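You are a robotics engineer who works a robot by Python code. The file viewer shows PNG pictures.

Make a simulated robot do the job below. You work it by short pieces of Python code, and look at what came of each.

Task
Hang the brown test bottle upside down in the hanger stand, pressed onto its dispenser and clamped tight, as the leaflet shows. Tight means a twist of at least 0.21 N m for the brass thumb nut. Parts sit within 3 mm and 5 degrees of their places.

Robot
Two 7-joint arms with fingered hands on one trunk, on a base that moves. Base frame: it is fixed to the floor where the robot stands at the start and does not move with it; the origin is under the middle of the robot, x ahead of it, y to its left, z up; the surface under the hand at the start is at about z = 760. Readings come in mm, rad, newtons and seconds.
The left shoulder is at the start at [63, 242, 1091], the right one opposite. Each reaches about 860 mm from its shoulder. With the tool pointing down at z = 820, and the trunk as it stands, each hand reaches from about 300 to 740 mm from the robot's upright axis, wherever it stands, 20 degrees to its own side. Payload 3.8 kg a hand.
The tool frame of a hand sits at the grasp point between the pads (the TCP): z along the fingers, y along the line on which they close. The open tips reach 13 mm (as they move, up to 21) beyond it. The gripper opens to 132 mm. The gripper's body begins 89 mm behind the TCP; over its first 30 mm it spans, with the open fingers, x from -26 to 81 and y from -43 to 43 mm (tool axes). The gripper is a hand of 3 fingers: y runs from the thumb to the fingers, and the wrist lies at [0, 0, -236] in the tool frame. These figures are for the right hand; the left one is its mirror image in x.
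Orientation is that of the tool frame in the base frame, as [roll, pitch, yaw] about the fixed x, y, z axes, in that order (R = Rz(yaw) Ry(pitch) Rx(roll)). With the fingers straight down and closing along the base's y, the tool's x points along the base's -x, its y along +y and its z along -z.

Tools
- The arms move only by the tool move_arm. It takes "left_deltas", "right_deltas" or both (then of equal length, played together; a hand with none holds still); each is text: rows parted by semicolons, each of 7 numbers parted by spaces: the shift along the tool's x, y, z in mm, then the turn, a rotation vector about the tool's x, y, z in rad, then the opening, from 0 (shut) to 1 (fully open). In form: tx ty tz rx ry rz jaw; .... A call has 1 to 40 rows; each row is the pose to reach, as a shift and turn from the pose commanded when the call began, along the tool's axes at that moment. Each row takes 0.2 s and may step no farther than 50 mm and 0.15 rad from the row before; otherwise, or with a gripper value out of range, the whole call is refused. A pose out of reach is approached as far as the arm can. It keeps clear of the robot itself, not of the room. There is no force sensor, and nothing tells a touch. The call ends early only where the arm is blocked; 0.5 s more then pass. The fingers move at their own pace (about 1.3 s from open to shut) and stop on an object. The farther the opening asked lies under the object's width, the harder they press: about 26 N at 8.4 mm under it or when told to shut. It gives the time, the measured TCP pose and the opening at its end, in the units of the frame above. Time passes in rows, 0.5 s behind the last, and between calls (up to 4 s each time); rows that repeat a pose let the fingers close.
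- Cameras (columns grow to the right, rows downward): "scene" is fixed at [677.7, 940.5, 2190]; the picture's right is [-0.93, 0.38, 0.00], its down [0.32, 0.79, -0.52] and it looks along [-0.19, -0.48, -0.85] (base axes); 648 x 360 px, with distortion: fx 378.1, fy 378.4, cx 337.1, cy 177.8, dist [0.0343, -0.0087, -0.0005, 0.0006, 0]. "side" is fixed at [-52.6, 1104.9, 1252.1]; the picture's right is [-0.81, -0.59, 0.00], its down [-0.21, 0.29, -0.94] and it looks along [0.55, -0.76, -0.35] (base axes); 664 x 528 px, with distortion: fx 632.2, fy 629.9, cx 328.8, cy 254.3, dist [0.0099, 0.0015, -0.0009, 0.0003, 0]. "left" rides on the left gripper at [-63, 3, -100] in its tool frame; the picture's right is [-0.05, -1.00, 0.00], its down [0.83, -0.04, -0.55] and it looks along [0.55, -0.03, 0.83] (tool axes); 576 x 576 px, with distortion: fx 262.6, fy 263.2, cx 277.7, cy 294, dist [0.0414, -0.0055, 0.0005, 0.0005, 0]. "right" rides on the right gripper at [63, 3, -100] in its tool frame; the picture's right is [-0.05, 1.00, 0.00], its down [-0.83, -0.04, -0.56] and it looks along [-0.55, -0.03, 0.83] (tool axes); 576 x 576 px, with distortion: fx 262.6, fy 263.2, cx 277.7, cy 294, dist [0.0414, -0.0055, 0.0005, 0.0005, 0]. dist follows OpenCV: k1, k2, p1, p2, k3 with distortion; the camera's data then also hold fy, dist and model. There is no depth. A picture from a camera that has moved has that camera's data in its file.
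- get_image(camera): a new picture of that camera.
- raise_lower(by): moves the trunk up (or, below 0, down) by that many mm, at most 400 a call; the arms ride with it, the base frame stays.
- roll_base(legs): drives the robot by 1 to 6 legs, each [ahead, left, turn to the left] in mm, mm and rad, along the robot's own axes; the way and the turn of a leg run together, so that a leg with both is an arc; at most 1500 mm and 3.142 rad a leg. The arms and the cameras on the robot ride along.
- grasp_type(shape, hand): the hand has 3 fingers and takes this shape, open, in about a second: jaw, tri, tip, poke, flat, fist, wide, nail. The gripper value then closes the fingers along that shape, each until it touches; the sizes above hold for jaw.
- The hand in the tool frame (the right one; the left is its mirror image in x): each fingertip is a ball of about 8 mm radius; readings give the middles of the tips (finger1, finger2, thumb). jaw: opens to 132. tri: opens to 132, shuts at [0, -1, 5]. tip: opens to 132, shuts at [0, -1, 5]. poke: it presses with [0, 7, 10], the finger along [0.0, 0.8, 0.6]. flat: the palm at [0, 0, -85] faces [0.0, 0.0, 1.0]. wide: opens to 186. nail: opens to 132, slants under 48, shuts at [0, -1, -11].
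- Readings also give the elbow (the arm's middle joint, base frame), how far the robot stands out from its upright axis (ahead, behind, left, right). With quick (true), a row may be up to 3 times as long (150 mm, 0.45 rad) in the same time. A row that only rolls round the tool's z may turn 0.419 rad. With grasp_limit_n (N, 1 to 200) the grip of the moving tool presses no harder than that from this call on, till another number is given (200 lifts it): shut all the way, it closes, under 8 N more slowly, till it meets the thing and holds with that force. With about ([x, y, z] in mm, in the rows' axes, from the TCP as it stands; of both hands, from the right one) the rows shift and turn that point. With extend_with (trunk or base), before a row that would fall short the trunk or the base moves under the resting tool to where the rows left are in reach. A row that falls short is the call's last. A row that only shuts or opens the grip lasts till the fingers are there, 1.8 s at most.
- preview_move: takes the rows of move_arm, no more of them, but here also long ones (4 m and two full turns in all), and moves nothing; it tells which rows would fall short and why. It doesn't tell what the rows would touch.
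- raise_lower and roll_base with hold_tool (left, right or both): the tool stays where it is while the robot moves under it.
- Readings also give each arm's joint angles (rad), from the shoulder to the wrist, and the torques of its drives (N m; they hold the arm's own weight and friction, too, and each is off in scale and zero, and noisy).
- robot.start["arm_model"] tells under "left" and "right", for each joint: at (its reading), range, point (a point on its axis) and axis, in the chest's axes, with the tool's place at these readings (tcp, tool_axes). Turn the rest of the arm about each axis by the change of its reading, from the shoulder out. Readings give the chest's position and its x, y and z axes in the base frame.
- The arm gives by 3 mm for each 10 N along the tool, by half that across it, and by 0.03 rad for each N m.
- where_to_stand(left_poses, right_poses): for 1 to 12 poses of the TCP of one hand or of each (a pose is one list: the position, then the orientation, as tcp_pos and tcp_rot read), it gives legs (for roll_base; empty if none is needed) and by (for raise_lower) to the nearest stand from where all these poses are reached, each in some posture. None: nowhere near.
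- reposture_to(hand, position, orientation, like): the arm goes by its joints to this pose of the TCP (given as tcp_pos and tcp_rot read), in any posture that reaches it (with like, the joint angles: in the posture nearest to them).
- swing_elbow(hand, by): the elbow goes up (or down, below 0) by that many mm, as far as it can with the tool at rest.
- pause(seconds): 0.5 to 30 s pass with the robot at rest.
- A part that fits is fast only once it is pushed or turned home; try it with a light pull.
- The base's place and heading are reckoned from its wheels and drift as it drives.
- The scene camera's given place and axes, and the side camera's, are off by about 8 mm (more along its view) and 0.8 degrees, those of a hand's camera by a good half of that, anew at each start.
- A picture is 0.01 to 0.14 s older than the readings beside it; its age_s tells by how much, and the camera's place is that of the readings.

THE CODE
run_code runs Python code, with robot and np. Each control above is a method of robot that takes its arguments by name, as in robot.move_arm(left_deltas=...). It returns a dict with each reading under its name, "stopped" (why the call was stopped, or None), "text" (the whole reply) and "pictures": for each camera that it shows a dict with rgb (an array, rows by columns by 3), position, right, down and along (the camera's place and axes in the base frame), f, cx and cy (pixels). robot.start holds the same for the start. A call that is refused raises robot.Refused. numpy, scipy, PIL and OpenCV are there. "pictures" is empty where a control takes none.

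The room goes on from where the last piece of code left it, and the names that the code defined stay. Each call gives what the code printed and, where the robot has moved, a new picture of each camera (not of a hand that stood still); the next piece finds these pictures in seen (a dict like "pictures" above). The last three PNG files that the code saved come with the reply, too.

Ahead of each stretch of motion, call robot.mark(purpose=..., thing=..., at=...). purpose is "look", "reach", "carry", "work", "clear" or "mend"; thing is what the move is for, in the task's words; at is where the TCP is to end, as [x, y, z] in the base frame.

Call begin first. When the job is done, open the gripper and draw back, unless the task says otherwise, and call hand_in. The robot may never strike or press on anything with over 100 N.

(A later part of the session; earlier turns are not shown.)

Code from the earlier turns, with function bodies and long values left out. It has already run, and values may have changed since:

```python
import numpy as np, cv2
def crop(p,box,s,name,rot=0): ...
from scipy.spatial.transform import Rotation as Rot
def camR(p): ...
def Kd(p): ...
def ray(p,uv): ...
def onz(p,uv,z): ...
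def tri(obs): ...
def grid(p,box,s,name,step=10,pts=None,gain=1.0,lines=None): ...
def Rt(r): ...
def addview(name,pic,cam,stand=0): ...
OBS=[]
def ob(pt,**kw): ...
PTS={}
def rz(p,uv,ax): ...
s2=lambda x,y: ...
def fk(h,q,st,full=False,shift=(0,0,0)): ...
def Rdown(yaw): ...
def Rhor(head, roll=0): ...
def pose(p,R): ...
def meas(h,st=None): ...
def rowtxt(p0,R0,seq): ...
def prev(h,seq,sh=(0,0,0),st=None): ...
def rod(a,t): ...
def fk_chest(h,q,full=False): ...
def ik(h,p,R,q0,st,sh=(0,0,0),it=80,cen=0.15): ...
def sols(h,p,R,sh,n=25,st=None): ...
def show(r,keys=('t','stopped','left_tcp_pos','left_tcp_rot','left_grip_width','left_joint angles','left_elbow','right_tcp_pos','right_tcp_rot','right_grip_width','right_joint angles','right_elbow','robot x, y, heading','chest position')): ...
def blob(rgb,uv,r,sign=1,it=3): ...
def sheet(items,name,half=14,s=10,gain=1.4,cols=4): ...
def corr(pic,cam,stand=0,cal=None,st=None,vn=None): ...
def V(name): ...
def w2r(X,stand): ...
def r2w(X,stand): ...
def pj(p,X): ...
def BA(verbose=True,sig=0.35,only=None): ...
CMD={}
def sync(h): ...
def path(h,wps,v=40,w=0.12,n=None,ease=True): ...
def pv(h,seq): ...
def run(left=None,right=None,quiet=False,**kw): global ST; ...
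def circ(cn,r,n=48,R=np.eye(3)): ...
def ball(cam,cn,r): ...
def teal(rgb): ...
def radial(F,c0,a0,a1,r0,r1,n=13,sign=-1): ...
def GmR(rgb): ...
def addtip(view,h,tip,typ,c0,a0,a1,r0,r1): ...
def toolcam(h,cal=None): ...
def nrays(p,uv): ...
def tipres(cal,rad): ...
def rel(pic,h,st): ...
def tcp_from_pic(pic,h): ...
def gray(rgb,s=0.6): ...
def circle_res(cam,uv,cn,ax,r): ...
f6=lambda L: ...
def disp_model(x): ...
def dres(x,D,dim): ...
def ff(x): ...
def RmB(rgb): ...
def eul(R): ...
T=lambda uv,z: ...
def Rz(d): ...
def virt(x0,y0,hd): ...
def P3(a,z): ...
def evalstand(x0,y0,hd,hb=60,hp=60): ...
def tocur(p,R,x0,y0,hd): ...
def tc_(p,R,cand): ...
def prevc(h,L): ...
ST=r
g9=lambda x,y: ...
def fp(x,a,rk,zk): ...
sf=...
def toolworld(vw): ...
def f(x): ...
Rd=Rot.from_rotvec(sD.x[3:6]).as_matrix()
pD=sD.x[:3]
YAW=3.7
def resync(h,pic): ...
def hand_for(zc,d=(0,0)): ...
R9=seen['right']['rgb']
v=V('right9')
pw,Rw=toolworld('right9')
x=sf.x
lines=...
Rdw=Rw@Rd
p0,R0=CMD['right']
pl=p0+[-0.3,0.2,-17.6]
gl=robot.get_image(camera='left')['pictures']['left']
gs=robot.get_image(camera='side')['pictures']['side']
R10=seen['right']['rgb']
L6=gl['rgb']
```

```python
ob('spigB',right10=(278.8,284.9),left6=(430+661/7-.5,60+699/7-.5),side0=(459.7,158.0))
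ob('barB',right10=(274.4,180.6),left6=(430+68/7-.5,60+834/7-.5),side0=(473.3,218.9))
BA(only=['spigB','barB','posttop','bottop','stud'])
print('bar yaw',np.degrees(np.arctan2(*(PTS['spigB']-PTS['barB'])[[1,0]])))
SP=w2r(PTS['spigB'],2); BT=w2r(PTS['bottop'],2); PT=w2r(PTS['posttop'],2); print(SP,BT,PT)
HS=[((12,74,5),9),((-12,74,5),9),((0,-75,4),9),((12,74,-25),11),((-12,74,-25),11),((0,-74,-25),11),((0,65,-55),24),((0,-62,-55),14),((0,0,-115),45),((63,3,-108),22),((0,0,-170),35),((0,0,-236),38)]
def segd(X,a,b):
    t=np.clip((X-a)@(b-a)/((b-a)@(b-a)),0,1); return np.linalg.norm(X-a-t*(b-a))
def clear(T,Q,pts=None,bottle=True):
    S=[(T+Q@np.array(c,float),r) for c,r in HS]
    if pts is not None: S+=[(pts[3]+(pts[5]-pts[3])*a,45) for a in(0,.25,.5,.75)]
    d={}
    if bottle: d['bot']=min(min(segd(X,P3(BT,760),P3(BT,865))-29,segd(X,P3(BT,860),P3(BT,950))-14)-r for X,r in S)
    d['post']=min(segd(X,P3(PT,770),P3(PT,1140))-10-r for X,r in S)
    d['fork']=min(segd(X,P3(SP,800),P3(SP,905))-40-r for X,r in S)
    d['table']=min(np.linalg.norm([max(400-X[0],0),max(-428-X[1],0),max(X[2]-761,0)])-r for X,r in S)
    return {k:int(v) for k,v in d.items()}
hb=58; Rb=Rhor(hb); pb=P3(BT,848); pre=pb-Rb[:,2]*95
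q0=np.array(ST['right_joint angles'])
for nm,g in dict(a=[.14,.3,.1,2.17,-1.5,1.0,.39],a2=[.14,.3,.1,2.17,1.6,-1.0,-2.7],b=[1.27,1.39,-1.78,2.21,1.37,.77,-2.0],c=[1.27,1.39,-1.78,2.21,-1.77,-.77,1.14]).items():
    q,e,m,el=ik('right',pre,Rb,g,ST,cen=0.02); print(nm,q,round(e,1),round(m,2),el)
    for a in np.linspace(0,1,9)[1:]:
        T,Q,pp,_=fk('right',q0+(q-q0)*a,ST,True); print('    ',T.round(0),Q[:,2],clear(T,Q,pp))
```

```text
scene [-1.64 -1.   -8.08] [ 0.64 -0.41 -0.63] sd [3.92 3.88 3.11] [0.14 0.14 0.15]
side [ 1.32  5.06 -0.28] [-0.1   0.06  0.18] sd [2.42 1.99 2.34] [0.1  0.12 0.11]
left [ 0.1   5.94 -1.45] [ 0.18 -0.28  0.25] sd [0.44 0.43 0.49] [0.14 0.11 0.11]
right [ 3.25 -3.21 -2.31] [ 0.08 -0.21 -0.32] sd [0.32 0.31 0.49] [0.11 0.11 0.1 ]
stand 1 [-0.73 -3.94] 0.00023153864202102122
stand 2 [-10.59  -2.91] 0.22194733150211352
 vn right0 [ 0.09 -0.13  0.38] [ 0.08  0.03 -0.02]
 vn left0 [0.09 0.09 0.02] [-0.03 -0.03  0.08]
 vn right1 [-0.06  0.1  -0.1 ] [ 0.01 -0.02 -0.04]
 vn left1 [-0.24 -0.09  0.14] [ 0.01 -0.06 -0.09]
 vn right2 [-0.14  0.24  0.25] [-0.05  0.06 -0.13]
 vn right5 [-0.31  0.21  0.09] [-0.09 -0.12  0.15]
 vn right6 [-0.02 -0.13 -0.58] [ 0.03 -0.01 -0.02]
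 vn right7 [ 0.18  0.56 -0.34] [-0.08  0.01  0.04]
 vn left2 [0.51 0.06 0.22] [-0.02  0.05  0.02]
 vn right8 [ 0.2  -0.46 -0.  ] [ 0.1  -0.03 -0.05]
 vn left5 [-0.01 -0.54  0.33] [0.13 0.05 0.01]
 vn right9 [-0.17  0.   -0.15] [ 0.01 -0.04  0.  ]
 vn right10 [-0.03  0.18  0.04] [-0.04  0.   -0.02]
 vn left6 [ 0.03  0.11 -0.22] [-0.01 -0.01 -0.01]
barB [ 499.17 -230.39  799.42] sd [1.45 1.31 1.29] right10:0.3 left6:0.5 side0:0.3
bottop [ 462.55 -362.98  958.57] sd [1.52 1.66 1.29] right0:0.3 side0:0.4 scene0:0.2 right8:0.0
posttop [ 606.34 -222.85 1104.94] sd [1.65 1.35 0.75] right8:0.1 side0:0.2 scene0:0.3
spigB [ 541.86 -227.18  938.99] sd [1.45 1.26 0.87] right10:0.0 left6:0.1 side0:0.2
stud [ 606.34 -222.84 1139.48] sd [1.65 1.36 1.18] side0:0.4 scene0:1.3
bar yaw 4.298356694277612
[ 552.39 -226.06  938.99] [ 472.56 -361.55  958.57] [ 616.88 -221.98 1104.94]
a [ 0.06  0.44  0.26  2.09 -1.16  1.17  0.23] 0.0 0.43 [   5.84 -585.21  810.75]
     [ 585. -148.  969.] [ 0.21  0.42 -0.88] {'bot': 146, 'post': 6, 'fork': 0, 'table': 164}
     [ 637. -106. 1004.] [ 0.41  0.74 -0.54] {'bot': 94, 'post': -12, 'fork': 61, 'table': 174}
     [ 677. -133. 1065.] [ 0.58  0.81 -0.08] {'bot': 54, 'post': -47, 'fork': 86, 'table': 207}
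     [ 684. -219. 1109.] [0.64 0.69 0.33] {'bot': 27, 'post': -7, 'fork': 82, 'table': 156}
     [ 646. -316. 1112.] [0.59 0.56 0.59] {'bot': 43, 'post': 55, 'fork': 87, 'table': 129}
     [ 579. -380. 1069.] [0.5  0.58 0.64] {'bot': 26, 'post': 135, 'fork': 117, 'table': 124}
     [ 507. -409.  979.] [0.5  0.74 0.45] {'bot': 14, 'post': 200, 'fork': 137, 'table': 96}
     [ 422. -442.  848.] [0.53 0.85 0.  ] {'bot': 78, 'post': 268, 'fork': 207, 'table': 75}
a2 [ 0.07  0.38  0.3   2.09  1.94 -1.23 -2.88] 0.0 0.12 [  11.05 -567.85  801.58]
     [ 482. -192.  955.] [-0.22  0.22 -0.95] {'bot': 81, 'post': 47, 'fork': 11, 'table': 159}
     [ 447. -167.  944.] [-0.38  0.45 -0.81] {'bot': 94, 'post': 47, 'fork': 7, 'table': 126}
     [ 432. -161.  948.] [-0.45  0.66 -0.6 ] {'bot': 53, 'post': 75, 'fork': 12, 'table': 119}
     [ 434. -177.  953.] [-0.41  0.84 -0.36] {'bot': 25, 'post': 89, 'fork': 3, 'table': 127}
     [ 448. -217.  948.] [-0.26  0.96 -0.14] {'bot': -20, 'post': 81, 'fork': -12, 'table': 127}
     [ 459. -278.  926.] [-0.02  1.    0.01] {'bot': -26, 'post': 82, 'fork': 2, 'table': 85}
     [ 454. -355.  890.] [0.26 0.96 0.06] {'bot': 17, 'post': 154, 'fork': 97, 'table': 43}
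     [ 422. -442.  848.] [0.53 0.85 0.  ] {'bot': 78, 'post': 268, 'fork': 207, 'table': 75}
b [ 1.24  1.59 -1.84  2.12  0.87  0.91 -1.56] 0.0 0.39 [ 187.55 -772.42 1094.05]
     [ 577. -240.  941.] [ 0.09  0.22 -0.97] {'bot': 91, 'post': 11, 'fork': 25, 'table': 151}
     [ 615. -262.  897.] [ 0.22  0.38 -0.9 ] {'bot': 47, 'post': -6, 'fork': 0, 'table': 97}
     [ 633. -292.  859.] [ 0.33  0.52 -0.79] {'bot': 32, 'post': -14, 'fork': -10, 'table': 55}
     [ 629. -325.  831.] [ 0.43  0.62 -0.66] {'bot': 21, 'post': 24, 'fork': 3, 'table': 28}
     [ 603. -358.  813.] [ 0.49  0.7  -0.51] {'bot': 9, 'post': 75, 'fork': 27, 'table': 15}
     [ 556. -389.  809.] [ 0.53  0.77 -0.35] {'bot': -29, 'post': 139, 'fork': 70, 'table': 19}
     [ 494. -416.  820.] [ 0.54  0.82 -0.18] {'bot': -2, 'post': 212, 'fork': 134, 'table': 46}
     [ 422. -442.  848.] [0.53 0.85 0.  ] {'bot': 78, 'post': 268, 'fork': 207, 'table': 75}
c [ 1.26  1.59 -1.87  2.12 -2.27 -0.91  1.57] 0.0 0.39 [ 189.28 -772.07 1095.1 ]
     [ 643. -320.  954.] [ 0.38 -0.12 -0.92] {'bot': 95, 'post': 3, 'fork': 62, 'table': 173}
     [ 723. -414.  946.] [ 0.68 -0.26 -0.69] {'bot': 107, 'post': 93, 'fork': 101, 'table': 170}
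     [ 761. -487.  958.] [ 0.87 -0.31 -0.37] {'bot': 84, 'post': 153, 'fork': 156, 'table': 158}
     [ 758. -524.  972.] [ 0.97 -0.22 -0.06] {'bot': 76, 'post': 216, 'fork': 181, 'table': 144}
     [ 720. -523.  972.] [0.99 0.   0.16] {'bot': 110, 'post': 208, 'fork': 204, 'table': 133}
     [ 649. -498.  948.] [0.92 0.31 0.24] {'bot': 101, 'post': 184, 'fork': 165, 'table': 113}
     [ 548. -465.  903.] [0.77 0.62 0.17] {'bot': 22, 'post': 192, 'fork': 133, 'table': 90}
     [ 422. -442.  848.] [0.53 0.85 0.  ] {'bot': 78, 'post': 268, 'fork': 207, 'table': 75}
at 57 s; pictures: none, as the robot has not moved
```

```python
def Rtilt(head,down,roll=0):  # tool z at heading, pitched down by 'down' deg
    return Rz(head)@Rot.from_euler('y',down,degrees=True).as_matrix()@Rhor(0,roll)
def follow(h,seq,q=None,cen=0.05,pr=3,bottle=True):
    q=np.array(q if q is not None else ST[h+'_joint angles'])
    for i,(p,R,g) in enumerate(seq):
        q,e,m,el=ik(h,p,R,q,ST,it=20,cen=cen)
        if pr and (i%pr==0 or i==len(seq)-1):
            T,Q,pp,_=fk(h,q,ST,True); print('  ',p.round(0),q,'m%.2f'%m,'e%.0f'%e,el.round(0),clear(p,R,pp,bottle))
    return q
wps=[((515,-330,1035),Rtilt(15,82),0.9),((490,-440,990),Rtilt(40,55),1),((440,-470,900),Rtilt(55,18),1),(pre,Rb,0.85)]
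seq=path('right',wps,v=42,w=0.13); print(len(seq),pv('right',seq))
q=follow('right',seq,pr=2)
base=[(s_[0],s_[1]) for s_ in seq[1::2]]+[(pre,Rb),(pb,Rb),(pb+[0,0,120],Rb)]
for sg in(1,-1):
    L=base+[(pb+[0,0,170],Rhor(hb,sg*60)),(pb+[10,15,220],Rhor(hb,sg*120)),(pb+[30,50,230],Rhor(hb,sg*179.9)),(P3(SP,1075),Rhor(hb,sg*179.9)),(P3(SP,1015),Rhor(hb,sg*179.9)),(P3(SP,1025)-Rb[:,2]*80,Rhor(hb,sg*179.9))]
    print(sg,len(base),prevc('right',L))
```

```text
18 every row is in reach
   [ 525. -246. 1003.] [ 2.3   0.69 -1.38  1.68  1.93 -1.55 -0.3 ] m0.45 e0 [ 421. -529. 1232.] {'bot': 61, 'post': 41, 'fork': 60, 'table': 228}
   [ 517. -319. 1034.] [ 2.29  0.95 -1.33  1.9   1.9  -1.56 -0.5 ] m0.45 e0 [ 384. -605. 1243.] {'bot': 82, 'post': 88, 'fork': 84, 'table': 257}
   [ 508. -373. 1029.] [ 2.2   1.22 -1.26  2.13  1.8  -1.43 -0.7 ] m0.38 e0 [ 332. -677. 1226.] {'bot': 66, 'post': 128, 'fork': 107, 'table': 252}
   [ 499. -417. 1009.] [ 2.03  1.5  -1.2   2.32  1.72 -1.2  -0.96] m0.20 e0 [ 259. -734. 1202.] {'bot': 31, 'post': 174, 'fork': 132, 'table': 230}
   [ 488. -443.  986.] [ 1.82  1.75 -1.19  2.43  1.68 -0.86 -1.27] m0.08 e0 [ 182. -760. 1190.] {'bot': 26, 'post': 210, 'fork': 154, 'table': 205}
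   [ 471. -458.  958.] [ 1.61  1.95 -1.31  2.48  1.83 -0.4  -1.73] m0.03 e0 [ 118. -763. 1195.] {'bot': 38, 'post': 241, 'fork': 173, 'table': 177}
   [ 452. -468.  924.] [ 2.55  2.06 -2.57  2.4   2.72 -0.26 -3.  ] m0.00 e24 [  88. -767. 1164.] {'bot': 66, 'post': 270, 'fork': 194, 'table': 142}
   [ 435. -468.  889.] [ 2.9   2.57 -2.57  2.3   2.39 -0.61 -3.  ] m0.00 e245 [   7. -735. 1034.] {'bot': 77, 'post': 289, 'fork': 211, 'table': 108}
   [ 424. -447.  854.] [ 2.97  2.57 -2.57  2.29  2.43 -0.68 -3.  ] m0.00 e305 [  17. -737. 1028.] {'bot': 77, 'post': 271, 'fork': 208, 'table': 79}
   [ 422. -442.  848.] [ 2.97  2.57 -2.57  2.28  2.44 -0.69 -3.  ] m0.00 e314 [  17. -737. 1028.] {'bot': 78, 'post': 268, 'fork': 207, 'table': 75}
1 12 right hand would fall short: row 7, 8, 9, 10, 11, 12, 13, 14, 15, 16, 17, 18 (row 7: joint 7 at its end (1 is at the shoulder); short by 27.0 mm and 0.175 rad; another posture of the arm reaches the last pose; with extend_with the robot looks for a place from which the rows are in reach)
-1 12 right hand would fall short: row 7, 8, 9, 10, 11, 12, 13, 14, 15 (row 7: joint 7 at its end (1 is at the shoulder); short by 27.0 mm and 0.175 rad; another posture of the arm reaches the last pose; with extend_with the robot looks for a place from which the rows are in reach)
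at 57 s; pictures: scene, side
```

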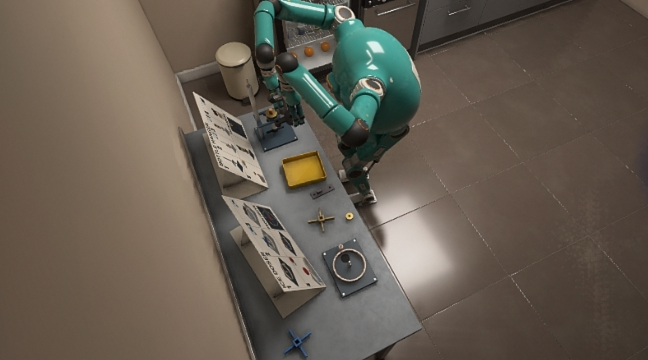

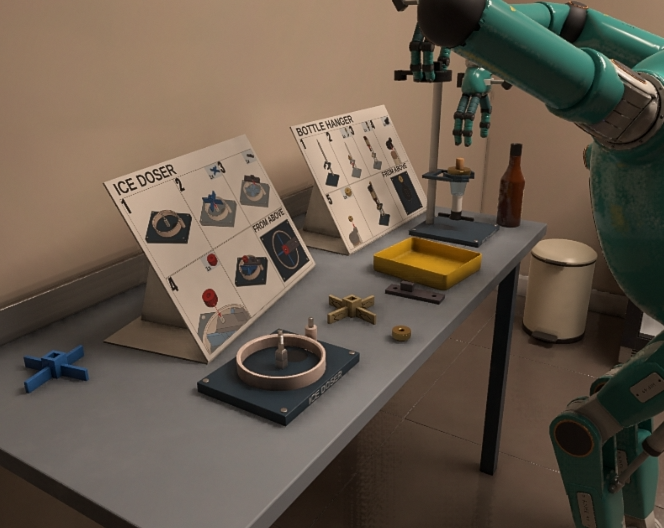

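```python
def mkseq(h,start,wps,**k):
    sv=CMD[h]; CMD[h]=start
    try: return path(h,wps,**k)
    finally: CMD[h]=sv
def flipw(sg): return [(pb+[0,0,60],Rb,.3),(pb+[0,0,130],Rhor(hb,sg*20),.3),(pb+[5,10,190],Rhor(hb,sg*90),.3),(pb+[30,50,228],Rhor(hb,sg*165),.3),(P3(SP,1075),Rhor(hb,sg*180),.3),(P3(SP,1015),Rhor(hb,sg*180),.3)]
fam={}
for nm,g,sg in [('a',[.14,.3,.1,2.17,-1.5,1.0,.39],-1),('a1',[.18,.83,-.28,2.18,-.99,.39,.09],-1),('a2',[.14,.3,.1,2.17,1.6,-1.0,-2.7],1),('b',[1.27,1.39,-1.78,2.21,1.37,.77,-2.0],1),('c',[1.27,1.39,-1.78,2.21,-1.77,-.77,1.14],-1)]:
    q,e,m,el=ik('right',pre,Rb,g,ST,cen=0.02); fam[nm]=q; print(nm,q)
    s1=mkseq('right',(pre,Rb),[(pb,Rb,.8)])+mkseq('right',(pb,Rb),flipw(sg))
    follow('right',s1,q,pr=7,bottle=False)
best=[]
for S in [(520,-480,1030),(560,-520,1000),(600,-500,1000),(520,-560,960),(600,-560,950),(480,-500,1030),(540,-420,1040)]:
  for Rs_n,Rs in [('d0',Rdown(0)),('d45',Rdown(45)),('t',Rtilt(20,65))]:
    s0=path('right',[((520,-330,1035),Rdown(5),1),(S,Rs,1)]); qs=follow('right',s0,pr=0)
    if np.linalg.norm(fk('right',qs,ST)[0]-S)>2: continue
    for nm,q in fam.items():
        cl=[];Ts=[]
        for a in np.linspace(0,1,15):
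            T,Q,pp,_=fk('right',qs+(q-qs)*a,ST,True); cl.append(min(clear(T,Q,pp).values())); Ts.append(T)
        Ts=np.array(Ts); best.append((min(cl),nm,S,Rs_n,int(np.linalg.norm(np.diff(Ts,axis=0),axis=1).sum()),round(np.abs(q-qs).max(),2)))
for b in sorted(best,reverse=True)[:25]: print(b)
```

```text
a [ 0.06  0.44  0.26  2.09 -1.16  1.17  0.23]
   [ 429. -432.  848.] [ 0.07  0.44  0.23  2.1  -1.18  1.14  0.24] m0.42 e0 [  11. -584.  809.] {'post': 255, 'fork': 195, 'table': 72}
   [ 473. -362.  934.] [ 0.28  0.52  0.07  2.31 -1.46  0.91  0.59] m0.20 e0 [  81. -609.  806.] {'post': 173, 'fork': 118, 'table': 91}
   [ 474. -359. 1014.] [ 0.44  0.63  0.14  2.44 -1.54  0.89  0.14] m0.08 e0 [ 132. -643.  826.] {'post': 168, 'fork': 109, 'table': 176}
   [ 479. -349. 1044.] [ 0.54  0.69  0.12  2.46 -1.6   0.87 -0.51] m0.05 e0 [ 162. -658.  842.] {'post': 159, 'fork': 103, 'table': 194}
   [ 491. -330. 1072.] [ 0.68  0.75  0.03  2.47 -1.71  0.82 -1.13] m0.05 e0 [ 203. -671.  865.] {'post': 133, 'fork': 124, 'table': 248}
   [ 552. -226. 1031.] [ 0.9   0.6  -0.41  2.27 -2.15  0.68 -1.59] m0.24 e0 [ 275. -617.  858.] {'post': 20, 'fork': 85, 'table': 166}
   [ 552. -226. 1015.] [ 0.86  0.6  -0.43  2.26 -2.14  0.64 -1.64] m0.25 e0 [ 265. -618.  853.] {'post': 20, 'fork': 73, 'table': 159}
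a1 [ 0.    0.84  0.01  2.08 -0.77  0.81 -0.06]
   [ 429. -432.  848.] [ 0.03  0.84 -0.03  2.09 -0.79  0.78 -0.04] m0.42 e0 [  10. -682.  879.] {'post': 255, 'fork': 195, 'table': 72}
   [ 473. -362.  934.] [ 0.33  1.03 -0.23  2.31 -1.01  0.39  0.29] m0.20 e0 [  97. -724.  909.] {'post': 173, 'fork': 118, 'table': 91}
   [ 474. -359. 1014.] [ 0.43  1.12 -0.1   2.43 -1.27  0.37 -0.01] m0.08 e0 [ 124. -743.  940.] {'post': 168, 'fork': 109, 'table': 176}
   [ 479. -349. 1044.] [ 0.52  1.09 -0.06  2.46 -1.47  0.44 -0.53] m0.05 e0 [ 148. -738.  935.] {'post': 159, 'fork': 103, 'table': 194}
   [ 491. -330. 1072.] [ 0.7   1.09 -0.13  2.47 -1.68  0.46 -1.06] m0.05 e0 [ 190. -736.  945.] {'post': 133, 'fork': 124, 'table': 248}
   [ 552. -226. 1031.] [ 0.98  0.76 -0.54  2.28 -2.24  0.52 -1.39] m0.23 e0 [ 286. -654.  897.] {'post': 20, 'fork': 85, 'table': 191}
   [ 552. -226. 1015.] [ 0.95  0.76 -0.56  2.26 -2.24  0.49 -1.44] m0.25 e0 [ 278. -653.  890.] {'post': 20, 'fork': 73, 'table': 181}
a2 [ 0.07  0.38  0.3   2.09  1.94 -1.23 -2.88]
   [ 429. -432.  848.] [ 0.09  0.36  0.28  2.1   1.9  -1.22 -2.86] m0.14 e0 [  17. -562.  797.] {'post': 255, 'fork': 195, 'table': 72}
   [ 473. -362.  934.] [ 0.3   0.38  0.14  2.31  1.62 -1.06 -2.33] m0.20 e0 [  87. -570.  788.] {'post': 173, 'fork': 120, 'table': 90}
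   [ 474. -359. 1014.] [ 0.45  0.52  0.18  2.44  1.57 -1.01 -1.16] m0.08 e0 [ 138. -615.  809.] {'post': 168, 'fork': 116, 'table': 183}
   [ 479. -349. 1044.] [ 0.55  0.58  0.16  2.46  1.51 -0.99 -0.2 ] m0.05 e0 [ 169. -630.  822.] {'post': 159, 'fork': 105, 'table': 199}
   [ 491. -330. 1072.] [ 0.69  0.58  0.11  2.47  1.4  -1.01  0.77] m0.05 e0 [ 214. -627.  834.] {'post': 133, 'fork': 131, 'table': 219}
   [ 552. -226. 1031.] [ 0.81  0.35 -0.24  2.27  1.03 -0.92  1.34] m0.25 e0 [ 260. -548.  815.] {'post': 20, 'fork': 85, 'table': 126}
   [ 552. -226. 1015.] [ 0.78  0.35 -0.26  2.25  1.05 -0.88  1.29] m0.26 e0 [ 248. -551.  810.] {'post': 20, 'fork': 73, 'table': 128}
b [ 1.24  1.59 -1.84  2.12  0.87  0.91 -1.56]
   [ 429. -432.  848.] [ 1.23  1.57 -1.81  2.13  0.89  0.87 -1.58] m0.38 e0 [ 192. -771. 1088.] {'post': 255, 'fork': 195, 'table': 72}
   [ 473. -362.  934.] [ 1.31  1.56 -1.56  2.35  1.2   0.55 -1.58] m0.17 e0 [ 208. -768. 1100.] {'post': 173, 'fork': 120, 'table': 90}
   [ 474. -359. 1014.] [ 1.47  1.71 -1.47  2.48  1.3   0.44 -0.65] m0.04 e0 [ 182. -769. 1147.] {'post': 168, 'fork': 116, 'table': 183}
   [ 479. -349. 1044.] [ 1.53  1.73 -1.41  2.51  1.41  0.37  0.16] m0.01 e0 [ 182. -768. 1156.] {'post': 159, 'fork': 105, 'table': 199}
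   [ 491. -330. 1072.] [ 1.58  1.67 -1.32  2.51  1.68  0.28  0.81] m0.01 e0 [ 200. -765. 1155.] {'post': 133, 'fork': 131, 'table': 258}
   [ 552. -226. 1031.] [ 1.76  1.18 -1.52  2.3   2.35  0.44  0.68] m0.21 e0 [ 339. -700. 1115.] {'post': 20, 'fork': 85, 'table': 225}
   [ 552. -226. 1015.] [ 1.71  1.17 -1.52  2.29  2.29  0.44  0.69] m0.23 e0 [ 340. -699. 1102.] {'post': 20, 'fork': 73, 'table': 208}
c [ 1.26  1.59 -1.87  2.12 -2.27 -0.91  1.57]
   [ 429. -432.  848.] [ 1.25  1.57 -1.84  2.13 -2.24 -0.88  1.55] m0.38 e0 [ 195. -771. 1090.] {'post': 255, 'fork': 195, 'table': 72}
   [ 473. -362.  934.] [ 1.35  1.56 -1.61  2.35 -1.93 -0.56  1.34] m0.16 e0 [ 211. -767. 1104.] {'post': 173, 'fork': 118, 'table': 91}
   [ 474. -359. 1014.] [ 1.4   1.71 -1.4   2.48 -1.85 -0.42  0.67] m0.04 e0 [ 181. -770. 1143.] {'post': 168, 'fork': 109, 'table': 176}
   [ 479. -349. 1044.] [ 1.38  1.72 -1.24  2.5  -1.74 -0.34 -0.14] m0.01 e0 [ 179. -770. 1147.] {'post': 159, 'fork': 103, 'table': 194}
   [ 491. -330. 1072.] [ 1.4   1.66 -1.11  2.5  -1.44 -0.23 -1.15] m0.01 e0 [ 197. -767. 1140.] {'post': 133, 'fork': 124, 'table': 248}
   [ 552. -226. 1031.] [ 1.83  1.19 -1.6   2.3  -0.85 -0.47 -2.39] m0.21 e0 [ 342. -696. 1128.] {'post': 20, 'fork': 85, 'table': 225}
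   [ 552. -226. 1015.] [ 1.78  1.17 -1.6   2.29 -0.91 -0.48 -2.38] m0.23 e0 [ 344. -695. 1117.] {'post': 20, 'fork': 73, 'table': 208}
(39, 'a', (480, -500, 1030), 't', 688, np.float64(2.95))
(33, 'a', (520, -560, 960), 't', 671, np.float64(2.83))
(29, 'c', (520, -560, 960), 't', 579, np.float64(3.94))
(28, 'a', (520, -480, 1030), 't', 677, np.float64(2.89))
(27, 'c', (600, -560, 950), 't', 592, np.float64(3.91))
(25, 'c', (600, -560, 950), 'd0', 731, np.float64(4.08))
(25, 'c', (520, -560, 960), 'd0', 704, np.float64(4.11))
(25, 'a', (480, -500, 1030), 'd0', 769, np.float64(3.15))
(24, 'c', (600, -560, 950), 'd45', 735, np.float64(4.06))
(24, 'c', (560, -520, 1000), 't', 604, np.float64(3.96))
(24, 'c', (520, -560, 960), 'd45', 707, np.float64(4.1))
(24, 'a', (560, -520, 1000), 't', 664, np.float64(2.85))
(23, 'c', (480, -500, 1030), 't', 624, np.float64(4.06))
(22, 'c', (600, -500, 1000), 't', 609, np.float64(3.93))
(22, 'c', (560, -520, 1000), 'd0', 731, np.float64(4.15))
(21, 'c', (600, -500, 1000), 'd45', 748, np.float64(4.12))
(21, 'c', (600, -500, 1000), 'd0', 745, np.float64(4.14))
(21, 'c', (560, -520, 1000), 'd45', 734, np.float64(4.14))
(21, 'c', (520, -480, 1030), 't', 611, np.float64(4.0))
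(21, 'a', (520, -480, 1030), 'd0', 757, np.float64(3.12))
(20, 'c', (480, -500, 1030), 'd45', 731, np.float64(4.25))
(20, 'c', (480, -500, 1030), 'd0', 728, np.float64(4.26))
(19, 'c', (520, -480, 1030), 'd0', 729, np.float64(4.23))
(19, 'a', (600, -560, 950), 't', 658, np.float64(2.8))
(19, 'a', (480, -500, 1030), 'd45', 761, np.float64(3.13))
at 57 s; pictures: none, as the robot has not moved
```

```python
import time
t0=time.time(); res=[]
HC=np.array([c for c,r in HS],float); HR=np.array([r for c,r in HS],float)
def segv(X,a,b):
    t=np.clip((X-a)@(b-a)/((b-a)@(b-a)),0,1); return np.linalg.norm(X-a-t[:,None]*(b-a),axis=1)
def clr(T,Q,pp):
    X=np.vstack([T+HC@Q.T,pp[3]+np.outer([0,.25,.5,.75],pp[5]-pp[3])]); r=np.r_[HR,[45]*4]
    d=np.minimum.reduce([segv(X,P3(BT,760),P3(BT,865))-29,segv(X,P3(BT,860),P3(BT,950))-14,segv(X,P3(PT,770),P3(PT,1140))-10,segv(X,P3(SP,800),P3(SP,905))-40,
      np.linalg.norm(np.c_[np.maximum(400-X[:,0],0),np.maximum(-428-X[:,1],0),np.maximum(X[:,2]-761,0)],axis=1), np.where(X[:,1]>-400,(680+np.maximum(X[:,2]-760,0)*.55-X[:,0])*.87,999)])
    return (d-r).min()
def jpath(qa,qb,n=13):
    Ts=[];c=[]
    for a in np.linspace(0,1,n):
        T,Q,pp,_=fk('right',qa+(qb-qa)*a,ST,True); Ts.append(T); c.append(clr(T,Q,pp))
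    Ts=np.array(Ts); return Ts,min(c),segv(Ts,Ts[0],Ts[-1]).max(),min(Ts[0,2],Ts[-1,2])-Ts[:,2].min()
rng=np.random.default_rng(1); q0=np.array(ST['right_joint angles']); p00=CMD['right'][0]
while time.time()-t0<45:
    S=np.array([rng.uniform(450,580),rng.uniform(-580,-400),rng.uniform(980,1080)]); so=(rng.uniform(-10,50),rng.uniform(55,90)); Rs=Rtilt(*so)
    qs=q0
    for a in(.33,.66,1): qs,e,m,_=ik('right',p00+(S-p00)*a,Rtilt(so[0]*a,90+(so[1]-90)*a),qs,ST,it=14,cen=.05)
    if e>1 or m<.15: continue
    for k in range(4):
        hh=rng.uniform(60,85); back=rng.uniform(95,170); dz=rng.uniform(0,70); dn=rng.uniform(0,20); RT=Rtilt(hh,dn); T=pb-Rhor(hh)[:,2]*back+[0,0,dz]
        g=fam[rng.choice(['a','a1'])]
        qt,e,m,el=ik('right',T,RT,g,ST,it=16,cen=.02)
        if e>1 or m<.2: continue
        Ts,c,dev,sink=jpath(qs,qt)
        L=np.linalg.norm(S-p00)+np.linalg.norm(np.diff(Ts,axis=0),axis=1).sum()+np.linalg.norm(T-pb)
        if c>45 and dev<165 and sink<35: res.append((int(L),int(c),int(dev),S.round(0),np.round(so),round(hh),round(back),round(dz),round(dn),qs,qt))
res.sort(key=lambda r:r[0]-2*min(r[1],80))
for r_ in res[:10]: print(r_)
print(len(res))
```

```text
(777, 47, 140, array([ 492., -410., 1077.]), array([50., 56.]), 66, 102, 64, 15, array([ 2.04,  1.59, -1.07,  2.23,  1.98, -1.16, -1.41]), array([ 0.09,  1.25,  0.11,  2.2 , -0.78,  0.77,  0.28]))
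(851, 50, 139, array([ 577., -407., 1052.]), array([22., 65.]), 75, 115, 59, 10, array([ 2.18,  1.28, -1.28,  2.  ,  1.7 , -1.33, -0.88]), array([ 0.27,  1.16,  0.02,  1.97, -0.68,  1.06,  0.14]))
(876, 47, 127, array([ 556., -449., 1000.]), array([ 8., 61.]), 68, 162, 43, 20, array([ 2.14,  1.42, -1.41,  2.24,  1.47, -1.23, -0.51]), array([-0.04,  1.27,  0.24,  2.08, -0.72,  0.97,  0.17]))
(911, 58, 153, array([ 553., -455.,  998.]), array([-8., 74.]), 68, 137, 68, 13, array([ 2.2 ,  1.28, -1.44,  2.03,  1.68, -1.44, -0.36]), array([ 0.04,  1.21,  0.21,  2.1 , -0.68,  0.95,  0.18]))
(888, 45, 160, array([ 501., -452., 1055.]), array([-5., 60.]), 63, 136, 44, 12, array([ 2.33,  1.46, -1.36,  2.36,  1.61, -1.45, -0.2 ]), array([-0.06,  1.13,  0.2 ,  2.16, -0.73,  0.85,  0.13]))
(924, 63, 131, array([ 580., -494.,  997.]), array([37., 59.]), 71, 153, 63, 7, array([ 1.92,  1.56, -1.27,  2.01,  1.79, -1.04, -1.48]), array([ 0.1 ,  1.11,  0.17,  1.96, -0.61,  1.11,  0.07]))
(905, 52, 155, array([ 571., -426., 1079.]), array([25., 69.]), 75, 115, 69, 15, array([ 2.21,  1.28, -1.24,  1.9 ,  1.82, -1.46, -1.01]), array([ 0.27,  1.24,  0.04,  2.02, -0.7 ,  1.03,  0.21]))
(943, 69, 164, array([ 489., -497., 1060.]), array([29., 56.]), 66, 151, 67, 5, array([ 2.07,  1.83, -1.2 ,  2.31,  1.88, -1.12, -1.23]), array([-0.01,  1.07,  0.24,  2.06, -0.61,  1.01,  0.07]))
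(905, 49, 140, array([ 566., -479.,  987.]), array([46., 74.]), 66, 131, 67, 8, array([ 1.98,  1.38, -1.27,  1.89,  1.84, -1.37, -1.56]), array([ 0.03,  1.12,  0.2 ,  2.11, -0.67,  0.93,  0.13]))
(919, 51, 156, array([ 548., -475., 1034.]), array([15., 78.]), 62, 133, 65, 4, array([ 2.16,  1.35, -1.31,  1.93,  1.83, -1.52, -0.93]), array([-0.06,  1.03,  0.23,  2.16, -0.66,  0.87,  0.09]))
34
at 57 s; pictures: none, as the robot has not moved
```

```python
S=np.array([578,-490,1003.]); Rs=Rtilt(37,59)
seq=path('right',[((545,-340,1030),Rtilt(15,80),0.85),(S,Rs,0.85)],v=42,w=0.13)
print(len(seq),pv('right',seq)); q=follow('right',seq,pr=2)
robot.mark(purpose='reach',thing='brown test bottle',at=[float(a) for a in pb])
r=run(right=seq)
qs=np.array(ST['right_joint angles']); out=[]
for hh in(66,71,76):
  for back in(120,150):
    for dz in(30,60):
      for g in('a','a1'):
        RT=Rtilt(hh,5); T=pb-Rhor(hh)[:,2]*back+[0,0,dz]; qt,e,m,el=ik('right',T,RT,fam[g],ST,it=30,cen=.02)
        Ts,c,dev,sink=jpath(qs,qt,21); print(hh,back,dz,g,int(c),int(dev),int(sink),qt)
```

```text
9 every row is in reach
   [ 530. -245. 1002.] [ 2.3   0.68 -1.39  1.66  1.92 -1.55 -0.31] m0.46 e0 [ 422. -527. 1231.] {'bot': 64, 'post': 37, 'fork': 59, 'table': 226}
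   [ 541. -318. 1028.] [ 2.28  0.92 -1.35  1.83  1.86 -1.54 -0.53] m0.47 e0 [ 390. -599. 1238.] {'bot': 93, 'post': 62, 'fork': 73, 'table': 251}
   [ 554. -389. 1029.] [ 2.18  1.19 -1.29  1.98  1.77 -1.42 -0.82] m0.54 e0 [ 340. -672. 1221.] {'bot': 69, 'post': 102, 'fork': 103, 'table': 251}
   [ 570. -457. 1017.] [ 2.01  1.45 -1.23  2.03  1.75 -1.22 -1.21] m0.48 e0 [ 275. -728. 1195.] {'bot': 62, 'post': 162, 'fork': 148, 'table': 237}
   [ 578. -490. 1003.] [ 1.89  1.55 -1.21  2.02  1.78 -1.08 -1.45] m0.49 e0 [ 244. -745. 1184.] {'bot': 78, 'post': 195, 'fork': 172, 'table': 222}
right t 60.3 pos [ 576.7 -490.5 1003.8] err [-1.3 -0.5  0.8] rot err(deg,base) [-0.11 -0.15 -0.29] grip 110.9 
  q [1.871, 1.55, -1.211, 2.021, 1.772, -1.073, -1.449] tau [9.51, 2.82, 7.02, -2.85, 0.06, 0.4, 0.0] elbow [242.9, -746.4, 1185.3] tips [[11.4, 64.4, 4.9], [-12.2, 63.8, 5.0], [-0.6, -64.7, 3.6]] chest [123.9, -212.3, 1103.3]
66 120 30 a 49 192 0 [ 0.15  0.62  0.31  2.03 -1.07  1.29  0.33]
66 120 30 a1 23 116 0 [ 0.07  1.01  0.07  2.03 -0.71  0.96  0.03]
66 120 60 a 69 200 0 [ 0.17  0.66  0.35  2.09 -1.05  1.27  0.41]
66 120 60 a1 37 115 0 [ 0.06  1.06  0.13  2.09 -0.68  0.93  0.1 ]
66 150 30 a 63 191 0 [ 0.12  0.65  0.37  1.99 -1.01  1.35  0.29]
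66 150 30 a1 43 118 0 [ 0.02  1.02  0.14  1.98 -0.66  1.04 -0.01]
66 150 60 a 79 199 0 [ 0.13  0.68  0.41  2.05 -0.98  1.33  0.37]
66 150 60 a1 58 117 0 [-0.    1.06  0.2   2.04 -0.63  1.02  0.05]
71 120 30 a 47 200 0 [ 0.24  0.66  0.28  1.94 -1.03  1.37  0.3 ]
71 120 30 a1 29 130 0 [ 0.18  1.03  0.02  1.93 -0.68  1.06  0.03]
71 120 60 a 66 208 0 [ 0.25  0.69  0.31  1.99 -1.01  1.35  0.39]
71 120 60 a1 41 129 0 [ 0.17  1.07  0.07  1.99 -0.65  1.04  0.09]
71 150 30 a 63 201 0 [ 0.22  0.69  0.33  1.88 -0.97  1.43  0.26]
71 150 30 a1 53 133 0 [ 0.14  1.04  0.08  1.88 -0.64  1.15 -0.01]
71 150 60 a 79 209 0 [ 0.23  0.72  0.37  1.94 -0.95  1.41  0.35]
71 150 60 a1 62 133 0 [ 0.12  1.08  0.14  1.93 -0.61  1.12  0.05]
76 120 30 a 46 210 0 [ 0.33  0.7   0.24  1.84 -0.99  1.44  0.27]
76 120 30 a1 33 145 0 [ 0.29  1.04 -0.04  1.84 -0.67  1.17  0.02]
76 120 60 a 64 218 0 [ 0.34  0.72  0.27  1.89 -0.97  1.43  0.36]
76 120 60 a1 45 145 0 [ 0.29  1.08  0.01  1.89 -0.64  1.15  0.08]
76 150 30 a 64 212 0 [ 0.31  0.73  0.28  1.78 -0.95  1.51  0.24]
76 150 30 a1 58 150 0 [ 0.26  1.05  0.02  1.77 -0.63  1.25 -0.01]
76 150 60 a 79 220 0 [ 0.32  0.76  0.32  1.83 -0.92  1.49  0.32]
76 150 60 a1 67 151 0 [ 0.25  1.1   0.06  1.83 -0.6   1.23  0.04]
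at 60 s; pictures: scene, right, side
```

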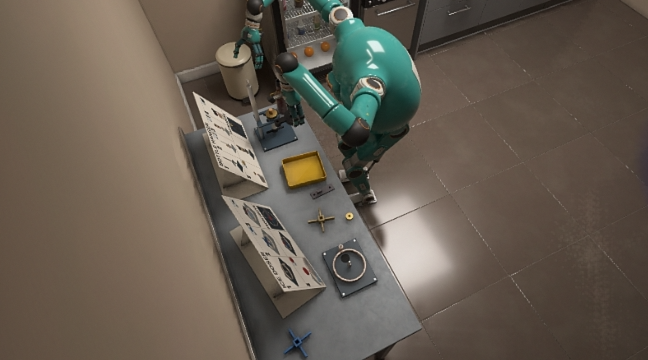

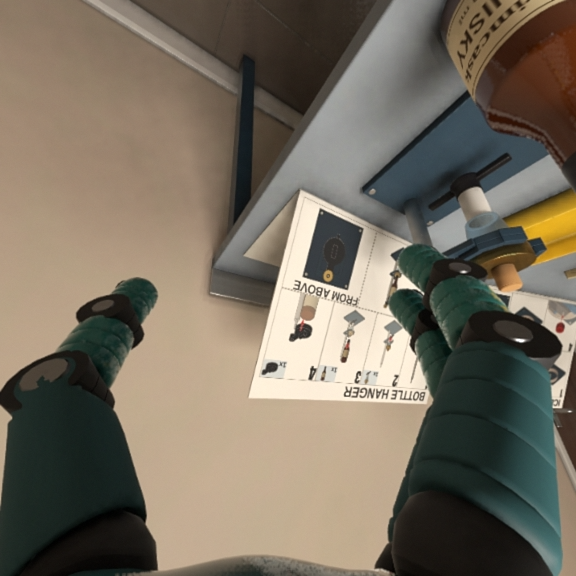

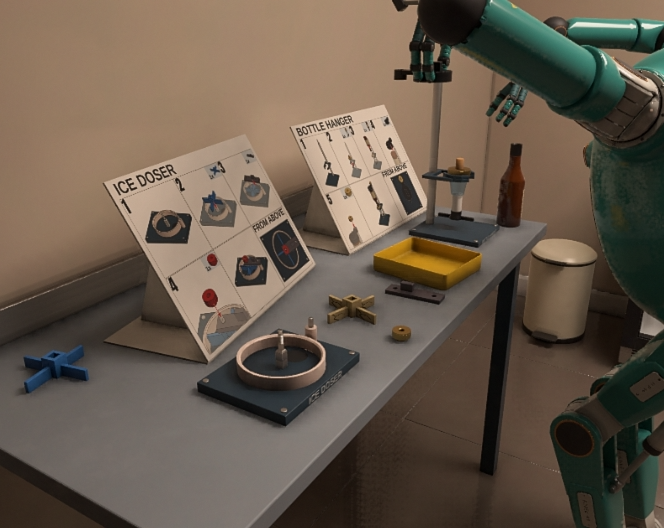

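```python
addview('right11',dict(seen['right']),'right',2)
hb=71; RT=Rtilt(hb,4); T=pb-Rhor(hb)[:,2]*150+[0,0,55]
qt,e,m,el=ik('right',T,RT,[.16,.95,.22,1.93,-.73,1.22,.15],ST,it=30,cen=.0); Ts,c,dev,sink=jpath(qs,qt,21); print(qt,c,dev,sink)
r=robot.reposture_to(hand='right',position=[float(a) for a in T],orientation=eul(RT),like=[float(a) for a in qt])
ST=r; CMD['right']=(T,RT); show(r)
```

```text
[ 0.15  0.94  0.21  1.92 -0.74  1.22  0.14] 64.86886881015847 155.00495808870912 0.0
t 64.5
stopped None
left_tcp_pos [504.9, 26.9, 1148.0]
left_tcp_rot [-3.141, 0.001, -3.08]
left_grip_width 61.6
left_joint angles [2.487, 1.662, -1.34, 1.939, -0.946, 1.977, -0.387]
left_elbow [372.9, 255.4, 1248.4]
right_tcp_pos [424.0, -502.7, 903.0]
right_tcp_rot [3.133, 1.5, -1.913]
right_grip_width 110.9
right_joint angles [0.124, 1.052, 0.15, 1.93, -0.62, 1.138, 0.047]
right_elbow [47.8, -732.4, 930.9]
robot x, y, heading [92.9, -207.9, -0.173]
chest position [124.7, -211.7, 1101.1]
at 65 s; pictures: scene, right, side
```

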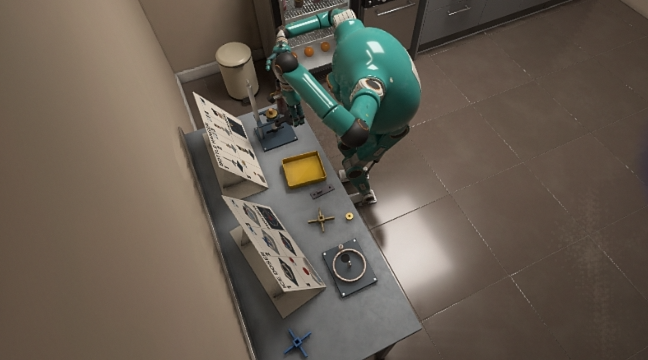

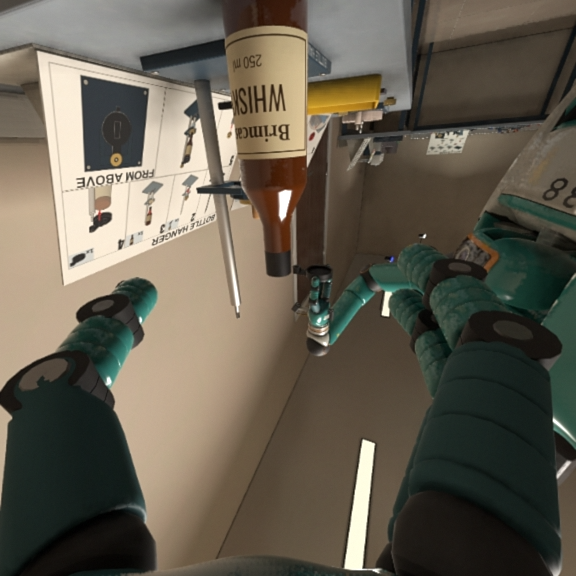

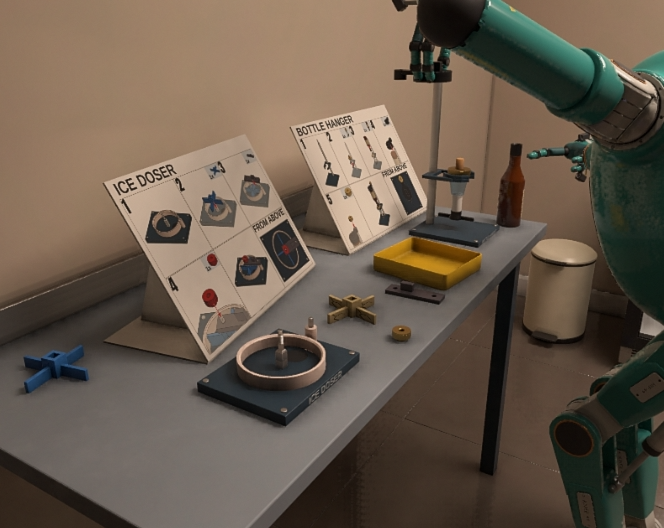

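```python
addview('right12',dict(seen['right']),'right',2); R12=seen['right']['rgb']; v=V('right12')
bw=PTS['bottop']
lines=[pj(v,circ(P3(bw,z),r_)) for z,r_ in[(bw[2],12.7),(bw[2]-26,12.7),(869,28),(800,28)]]+[pj(v,circ(PTS['posttop'],9.5)),pj(v,circ(PTS['stud'],4))]
grid(seen['right'],(190,0,330,330),4,'a.png',gain=1.4,lines=lines)
grid(seen['right'],(215,225,305,325),11,'b.png',gain=1.5)
Rb=Rhor(hb); hp=60
def flip(hb,hp): return [(pb+[0,0,55],Rhor(hb),.3),(pb+[5,5,125],Rhor(hb+3,-25),.3),(pb+[20,25,190],Rhor(hb+3,-95),.3),(pb+[40,65,228],Rhor(hb-3,-165),.3),(P3(SP,1075),Rhor(hp,-180),.3)]
s1=path('right',[(pb-Rb[:,2]*70,Rb,.8),(pb,Rb,.7)],v=40)
s2=mkseq('right',(pb,Rb),flip(hb,hp),v=45,w=0.145); print(len(s1),len(s2))
follow('right',s1+s2,pr=4,bottle=False)
print(prevc('right',[(a[0],a[1]) for a in s1+s2]+[(P3(SP,1010),Rhor(hp,-180)),(P3(SP,1025)-Rhor(hp)[:,2]*90,Rhor(hp,-180))]))
```

```text
7 26
   [ 427. -494.  891.] [ 0.15  1.03  0.1   1.92 -0.64  1.13  0.03] m0.60 e0 [  52. -725.  922.] {'post': 296, 'fork': 244, 'table': 121}
   [ 462. -392.  848.] [ 0.33  0.85 -0.2   1.93 -0.81  0.93  0.01] m0.59 e0 [  96. -688.  866.] {'post': 188, 'fork': 138, 'table': 47}
   [ 473. -362.  908.] [ 0.42  0.92 -0.22  2.08 -0.85  0.77  0.19] m0.43 e0 [ 122. -703.  883.] {'post': 156, 'fork': 107, 'table': 68}
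   [ 479. -355.  984.] [ 0.54  0.91 -0.11  2.16 -0.95  0.83 -0.05] m0.35 e0 [ 158. -705.  890.] {'post': 145, 'fork': 119, 'table': 150}
   [ 486. -347. 1016.] [ 0.62  0.85 -0.05  2.19 -1.06  0.88 -0.41] m0.33 e0 [ 181. -691.  881.] {'post': 144, 'fork': 96, 'table': 172}
   [ 493. -336. 1038.] [ 0.69  0.78 -0.01  2.2  -1.17  0.93 -0.82] m0.32 e0 [ 205. -675.  872.] {'post': 136, 'fork': 83, 'table': 188}
   [ 499. -325. 1061.] [ 0.76  0.75 -0.    2.25 -1.31  0.93 -1.18] m0.27 e0 [ 226. -667.  874.] {'post': 114, 'fork': 91, 'table': 223}
   [ 509. -304. 1075.] [ 0.82  0.71 -0.05  2.28 -1.48  0.89 -1.58] m0.23 e0 [ 247. -654.  873.] {'post': 91, 'fork': 115, 'table': 230}
   [ 552. -226. 1075.] [ 0.99  0.57 -0.32  2.27 -2.06  0.8  -1.58] m0.24 e0 [ 301. -605.  872.] {'post': 17, 'fork': 120, 'table': 174}
every row is in reach
at 65 s; pictures: scene, side, a.png, b.png
```

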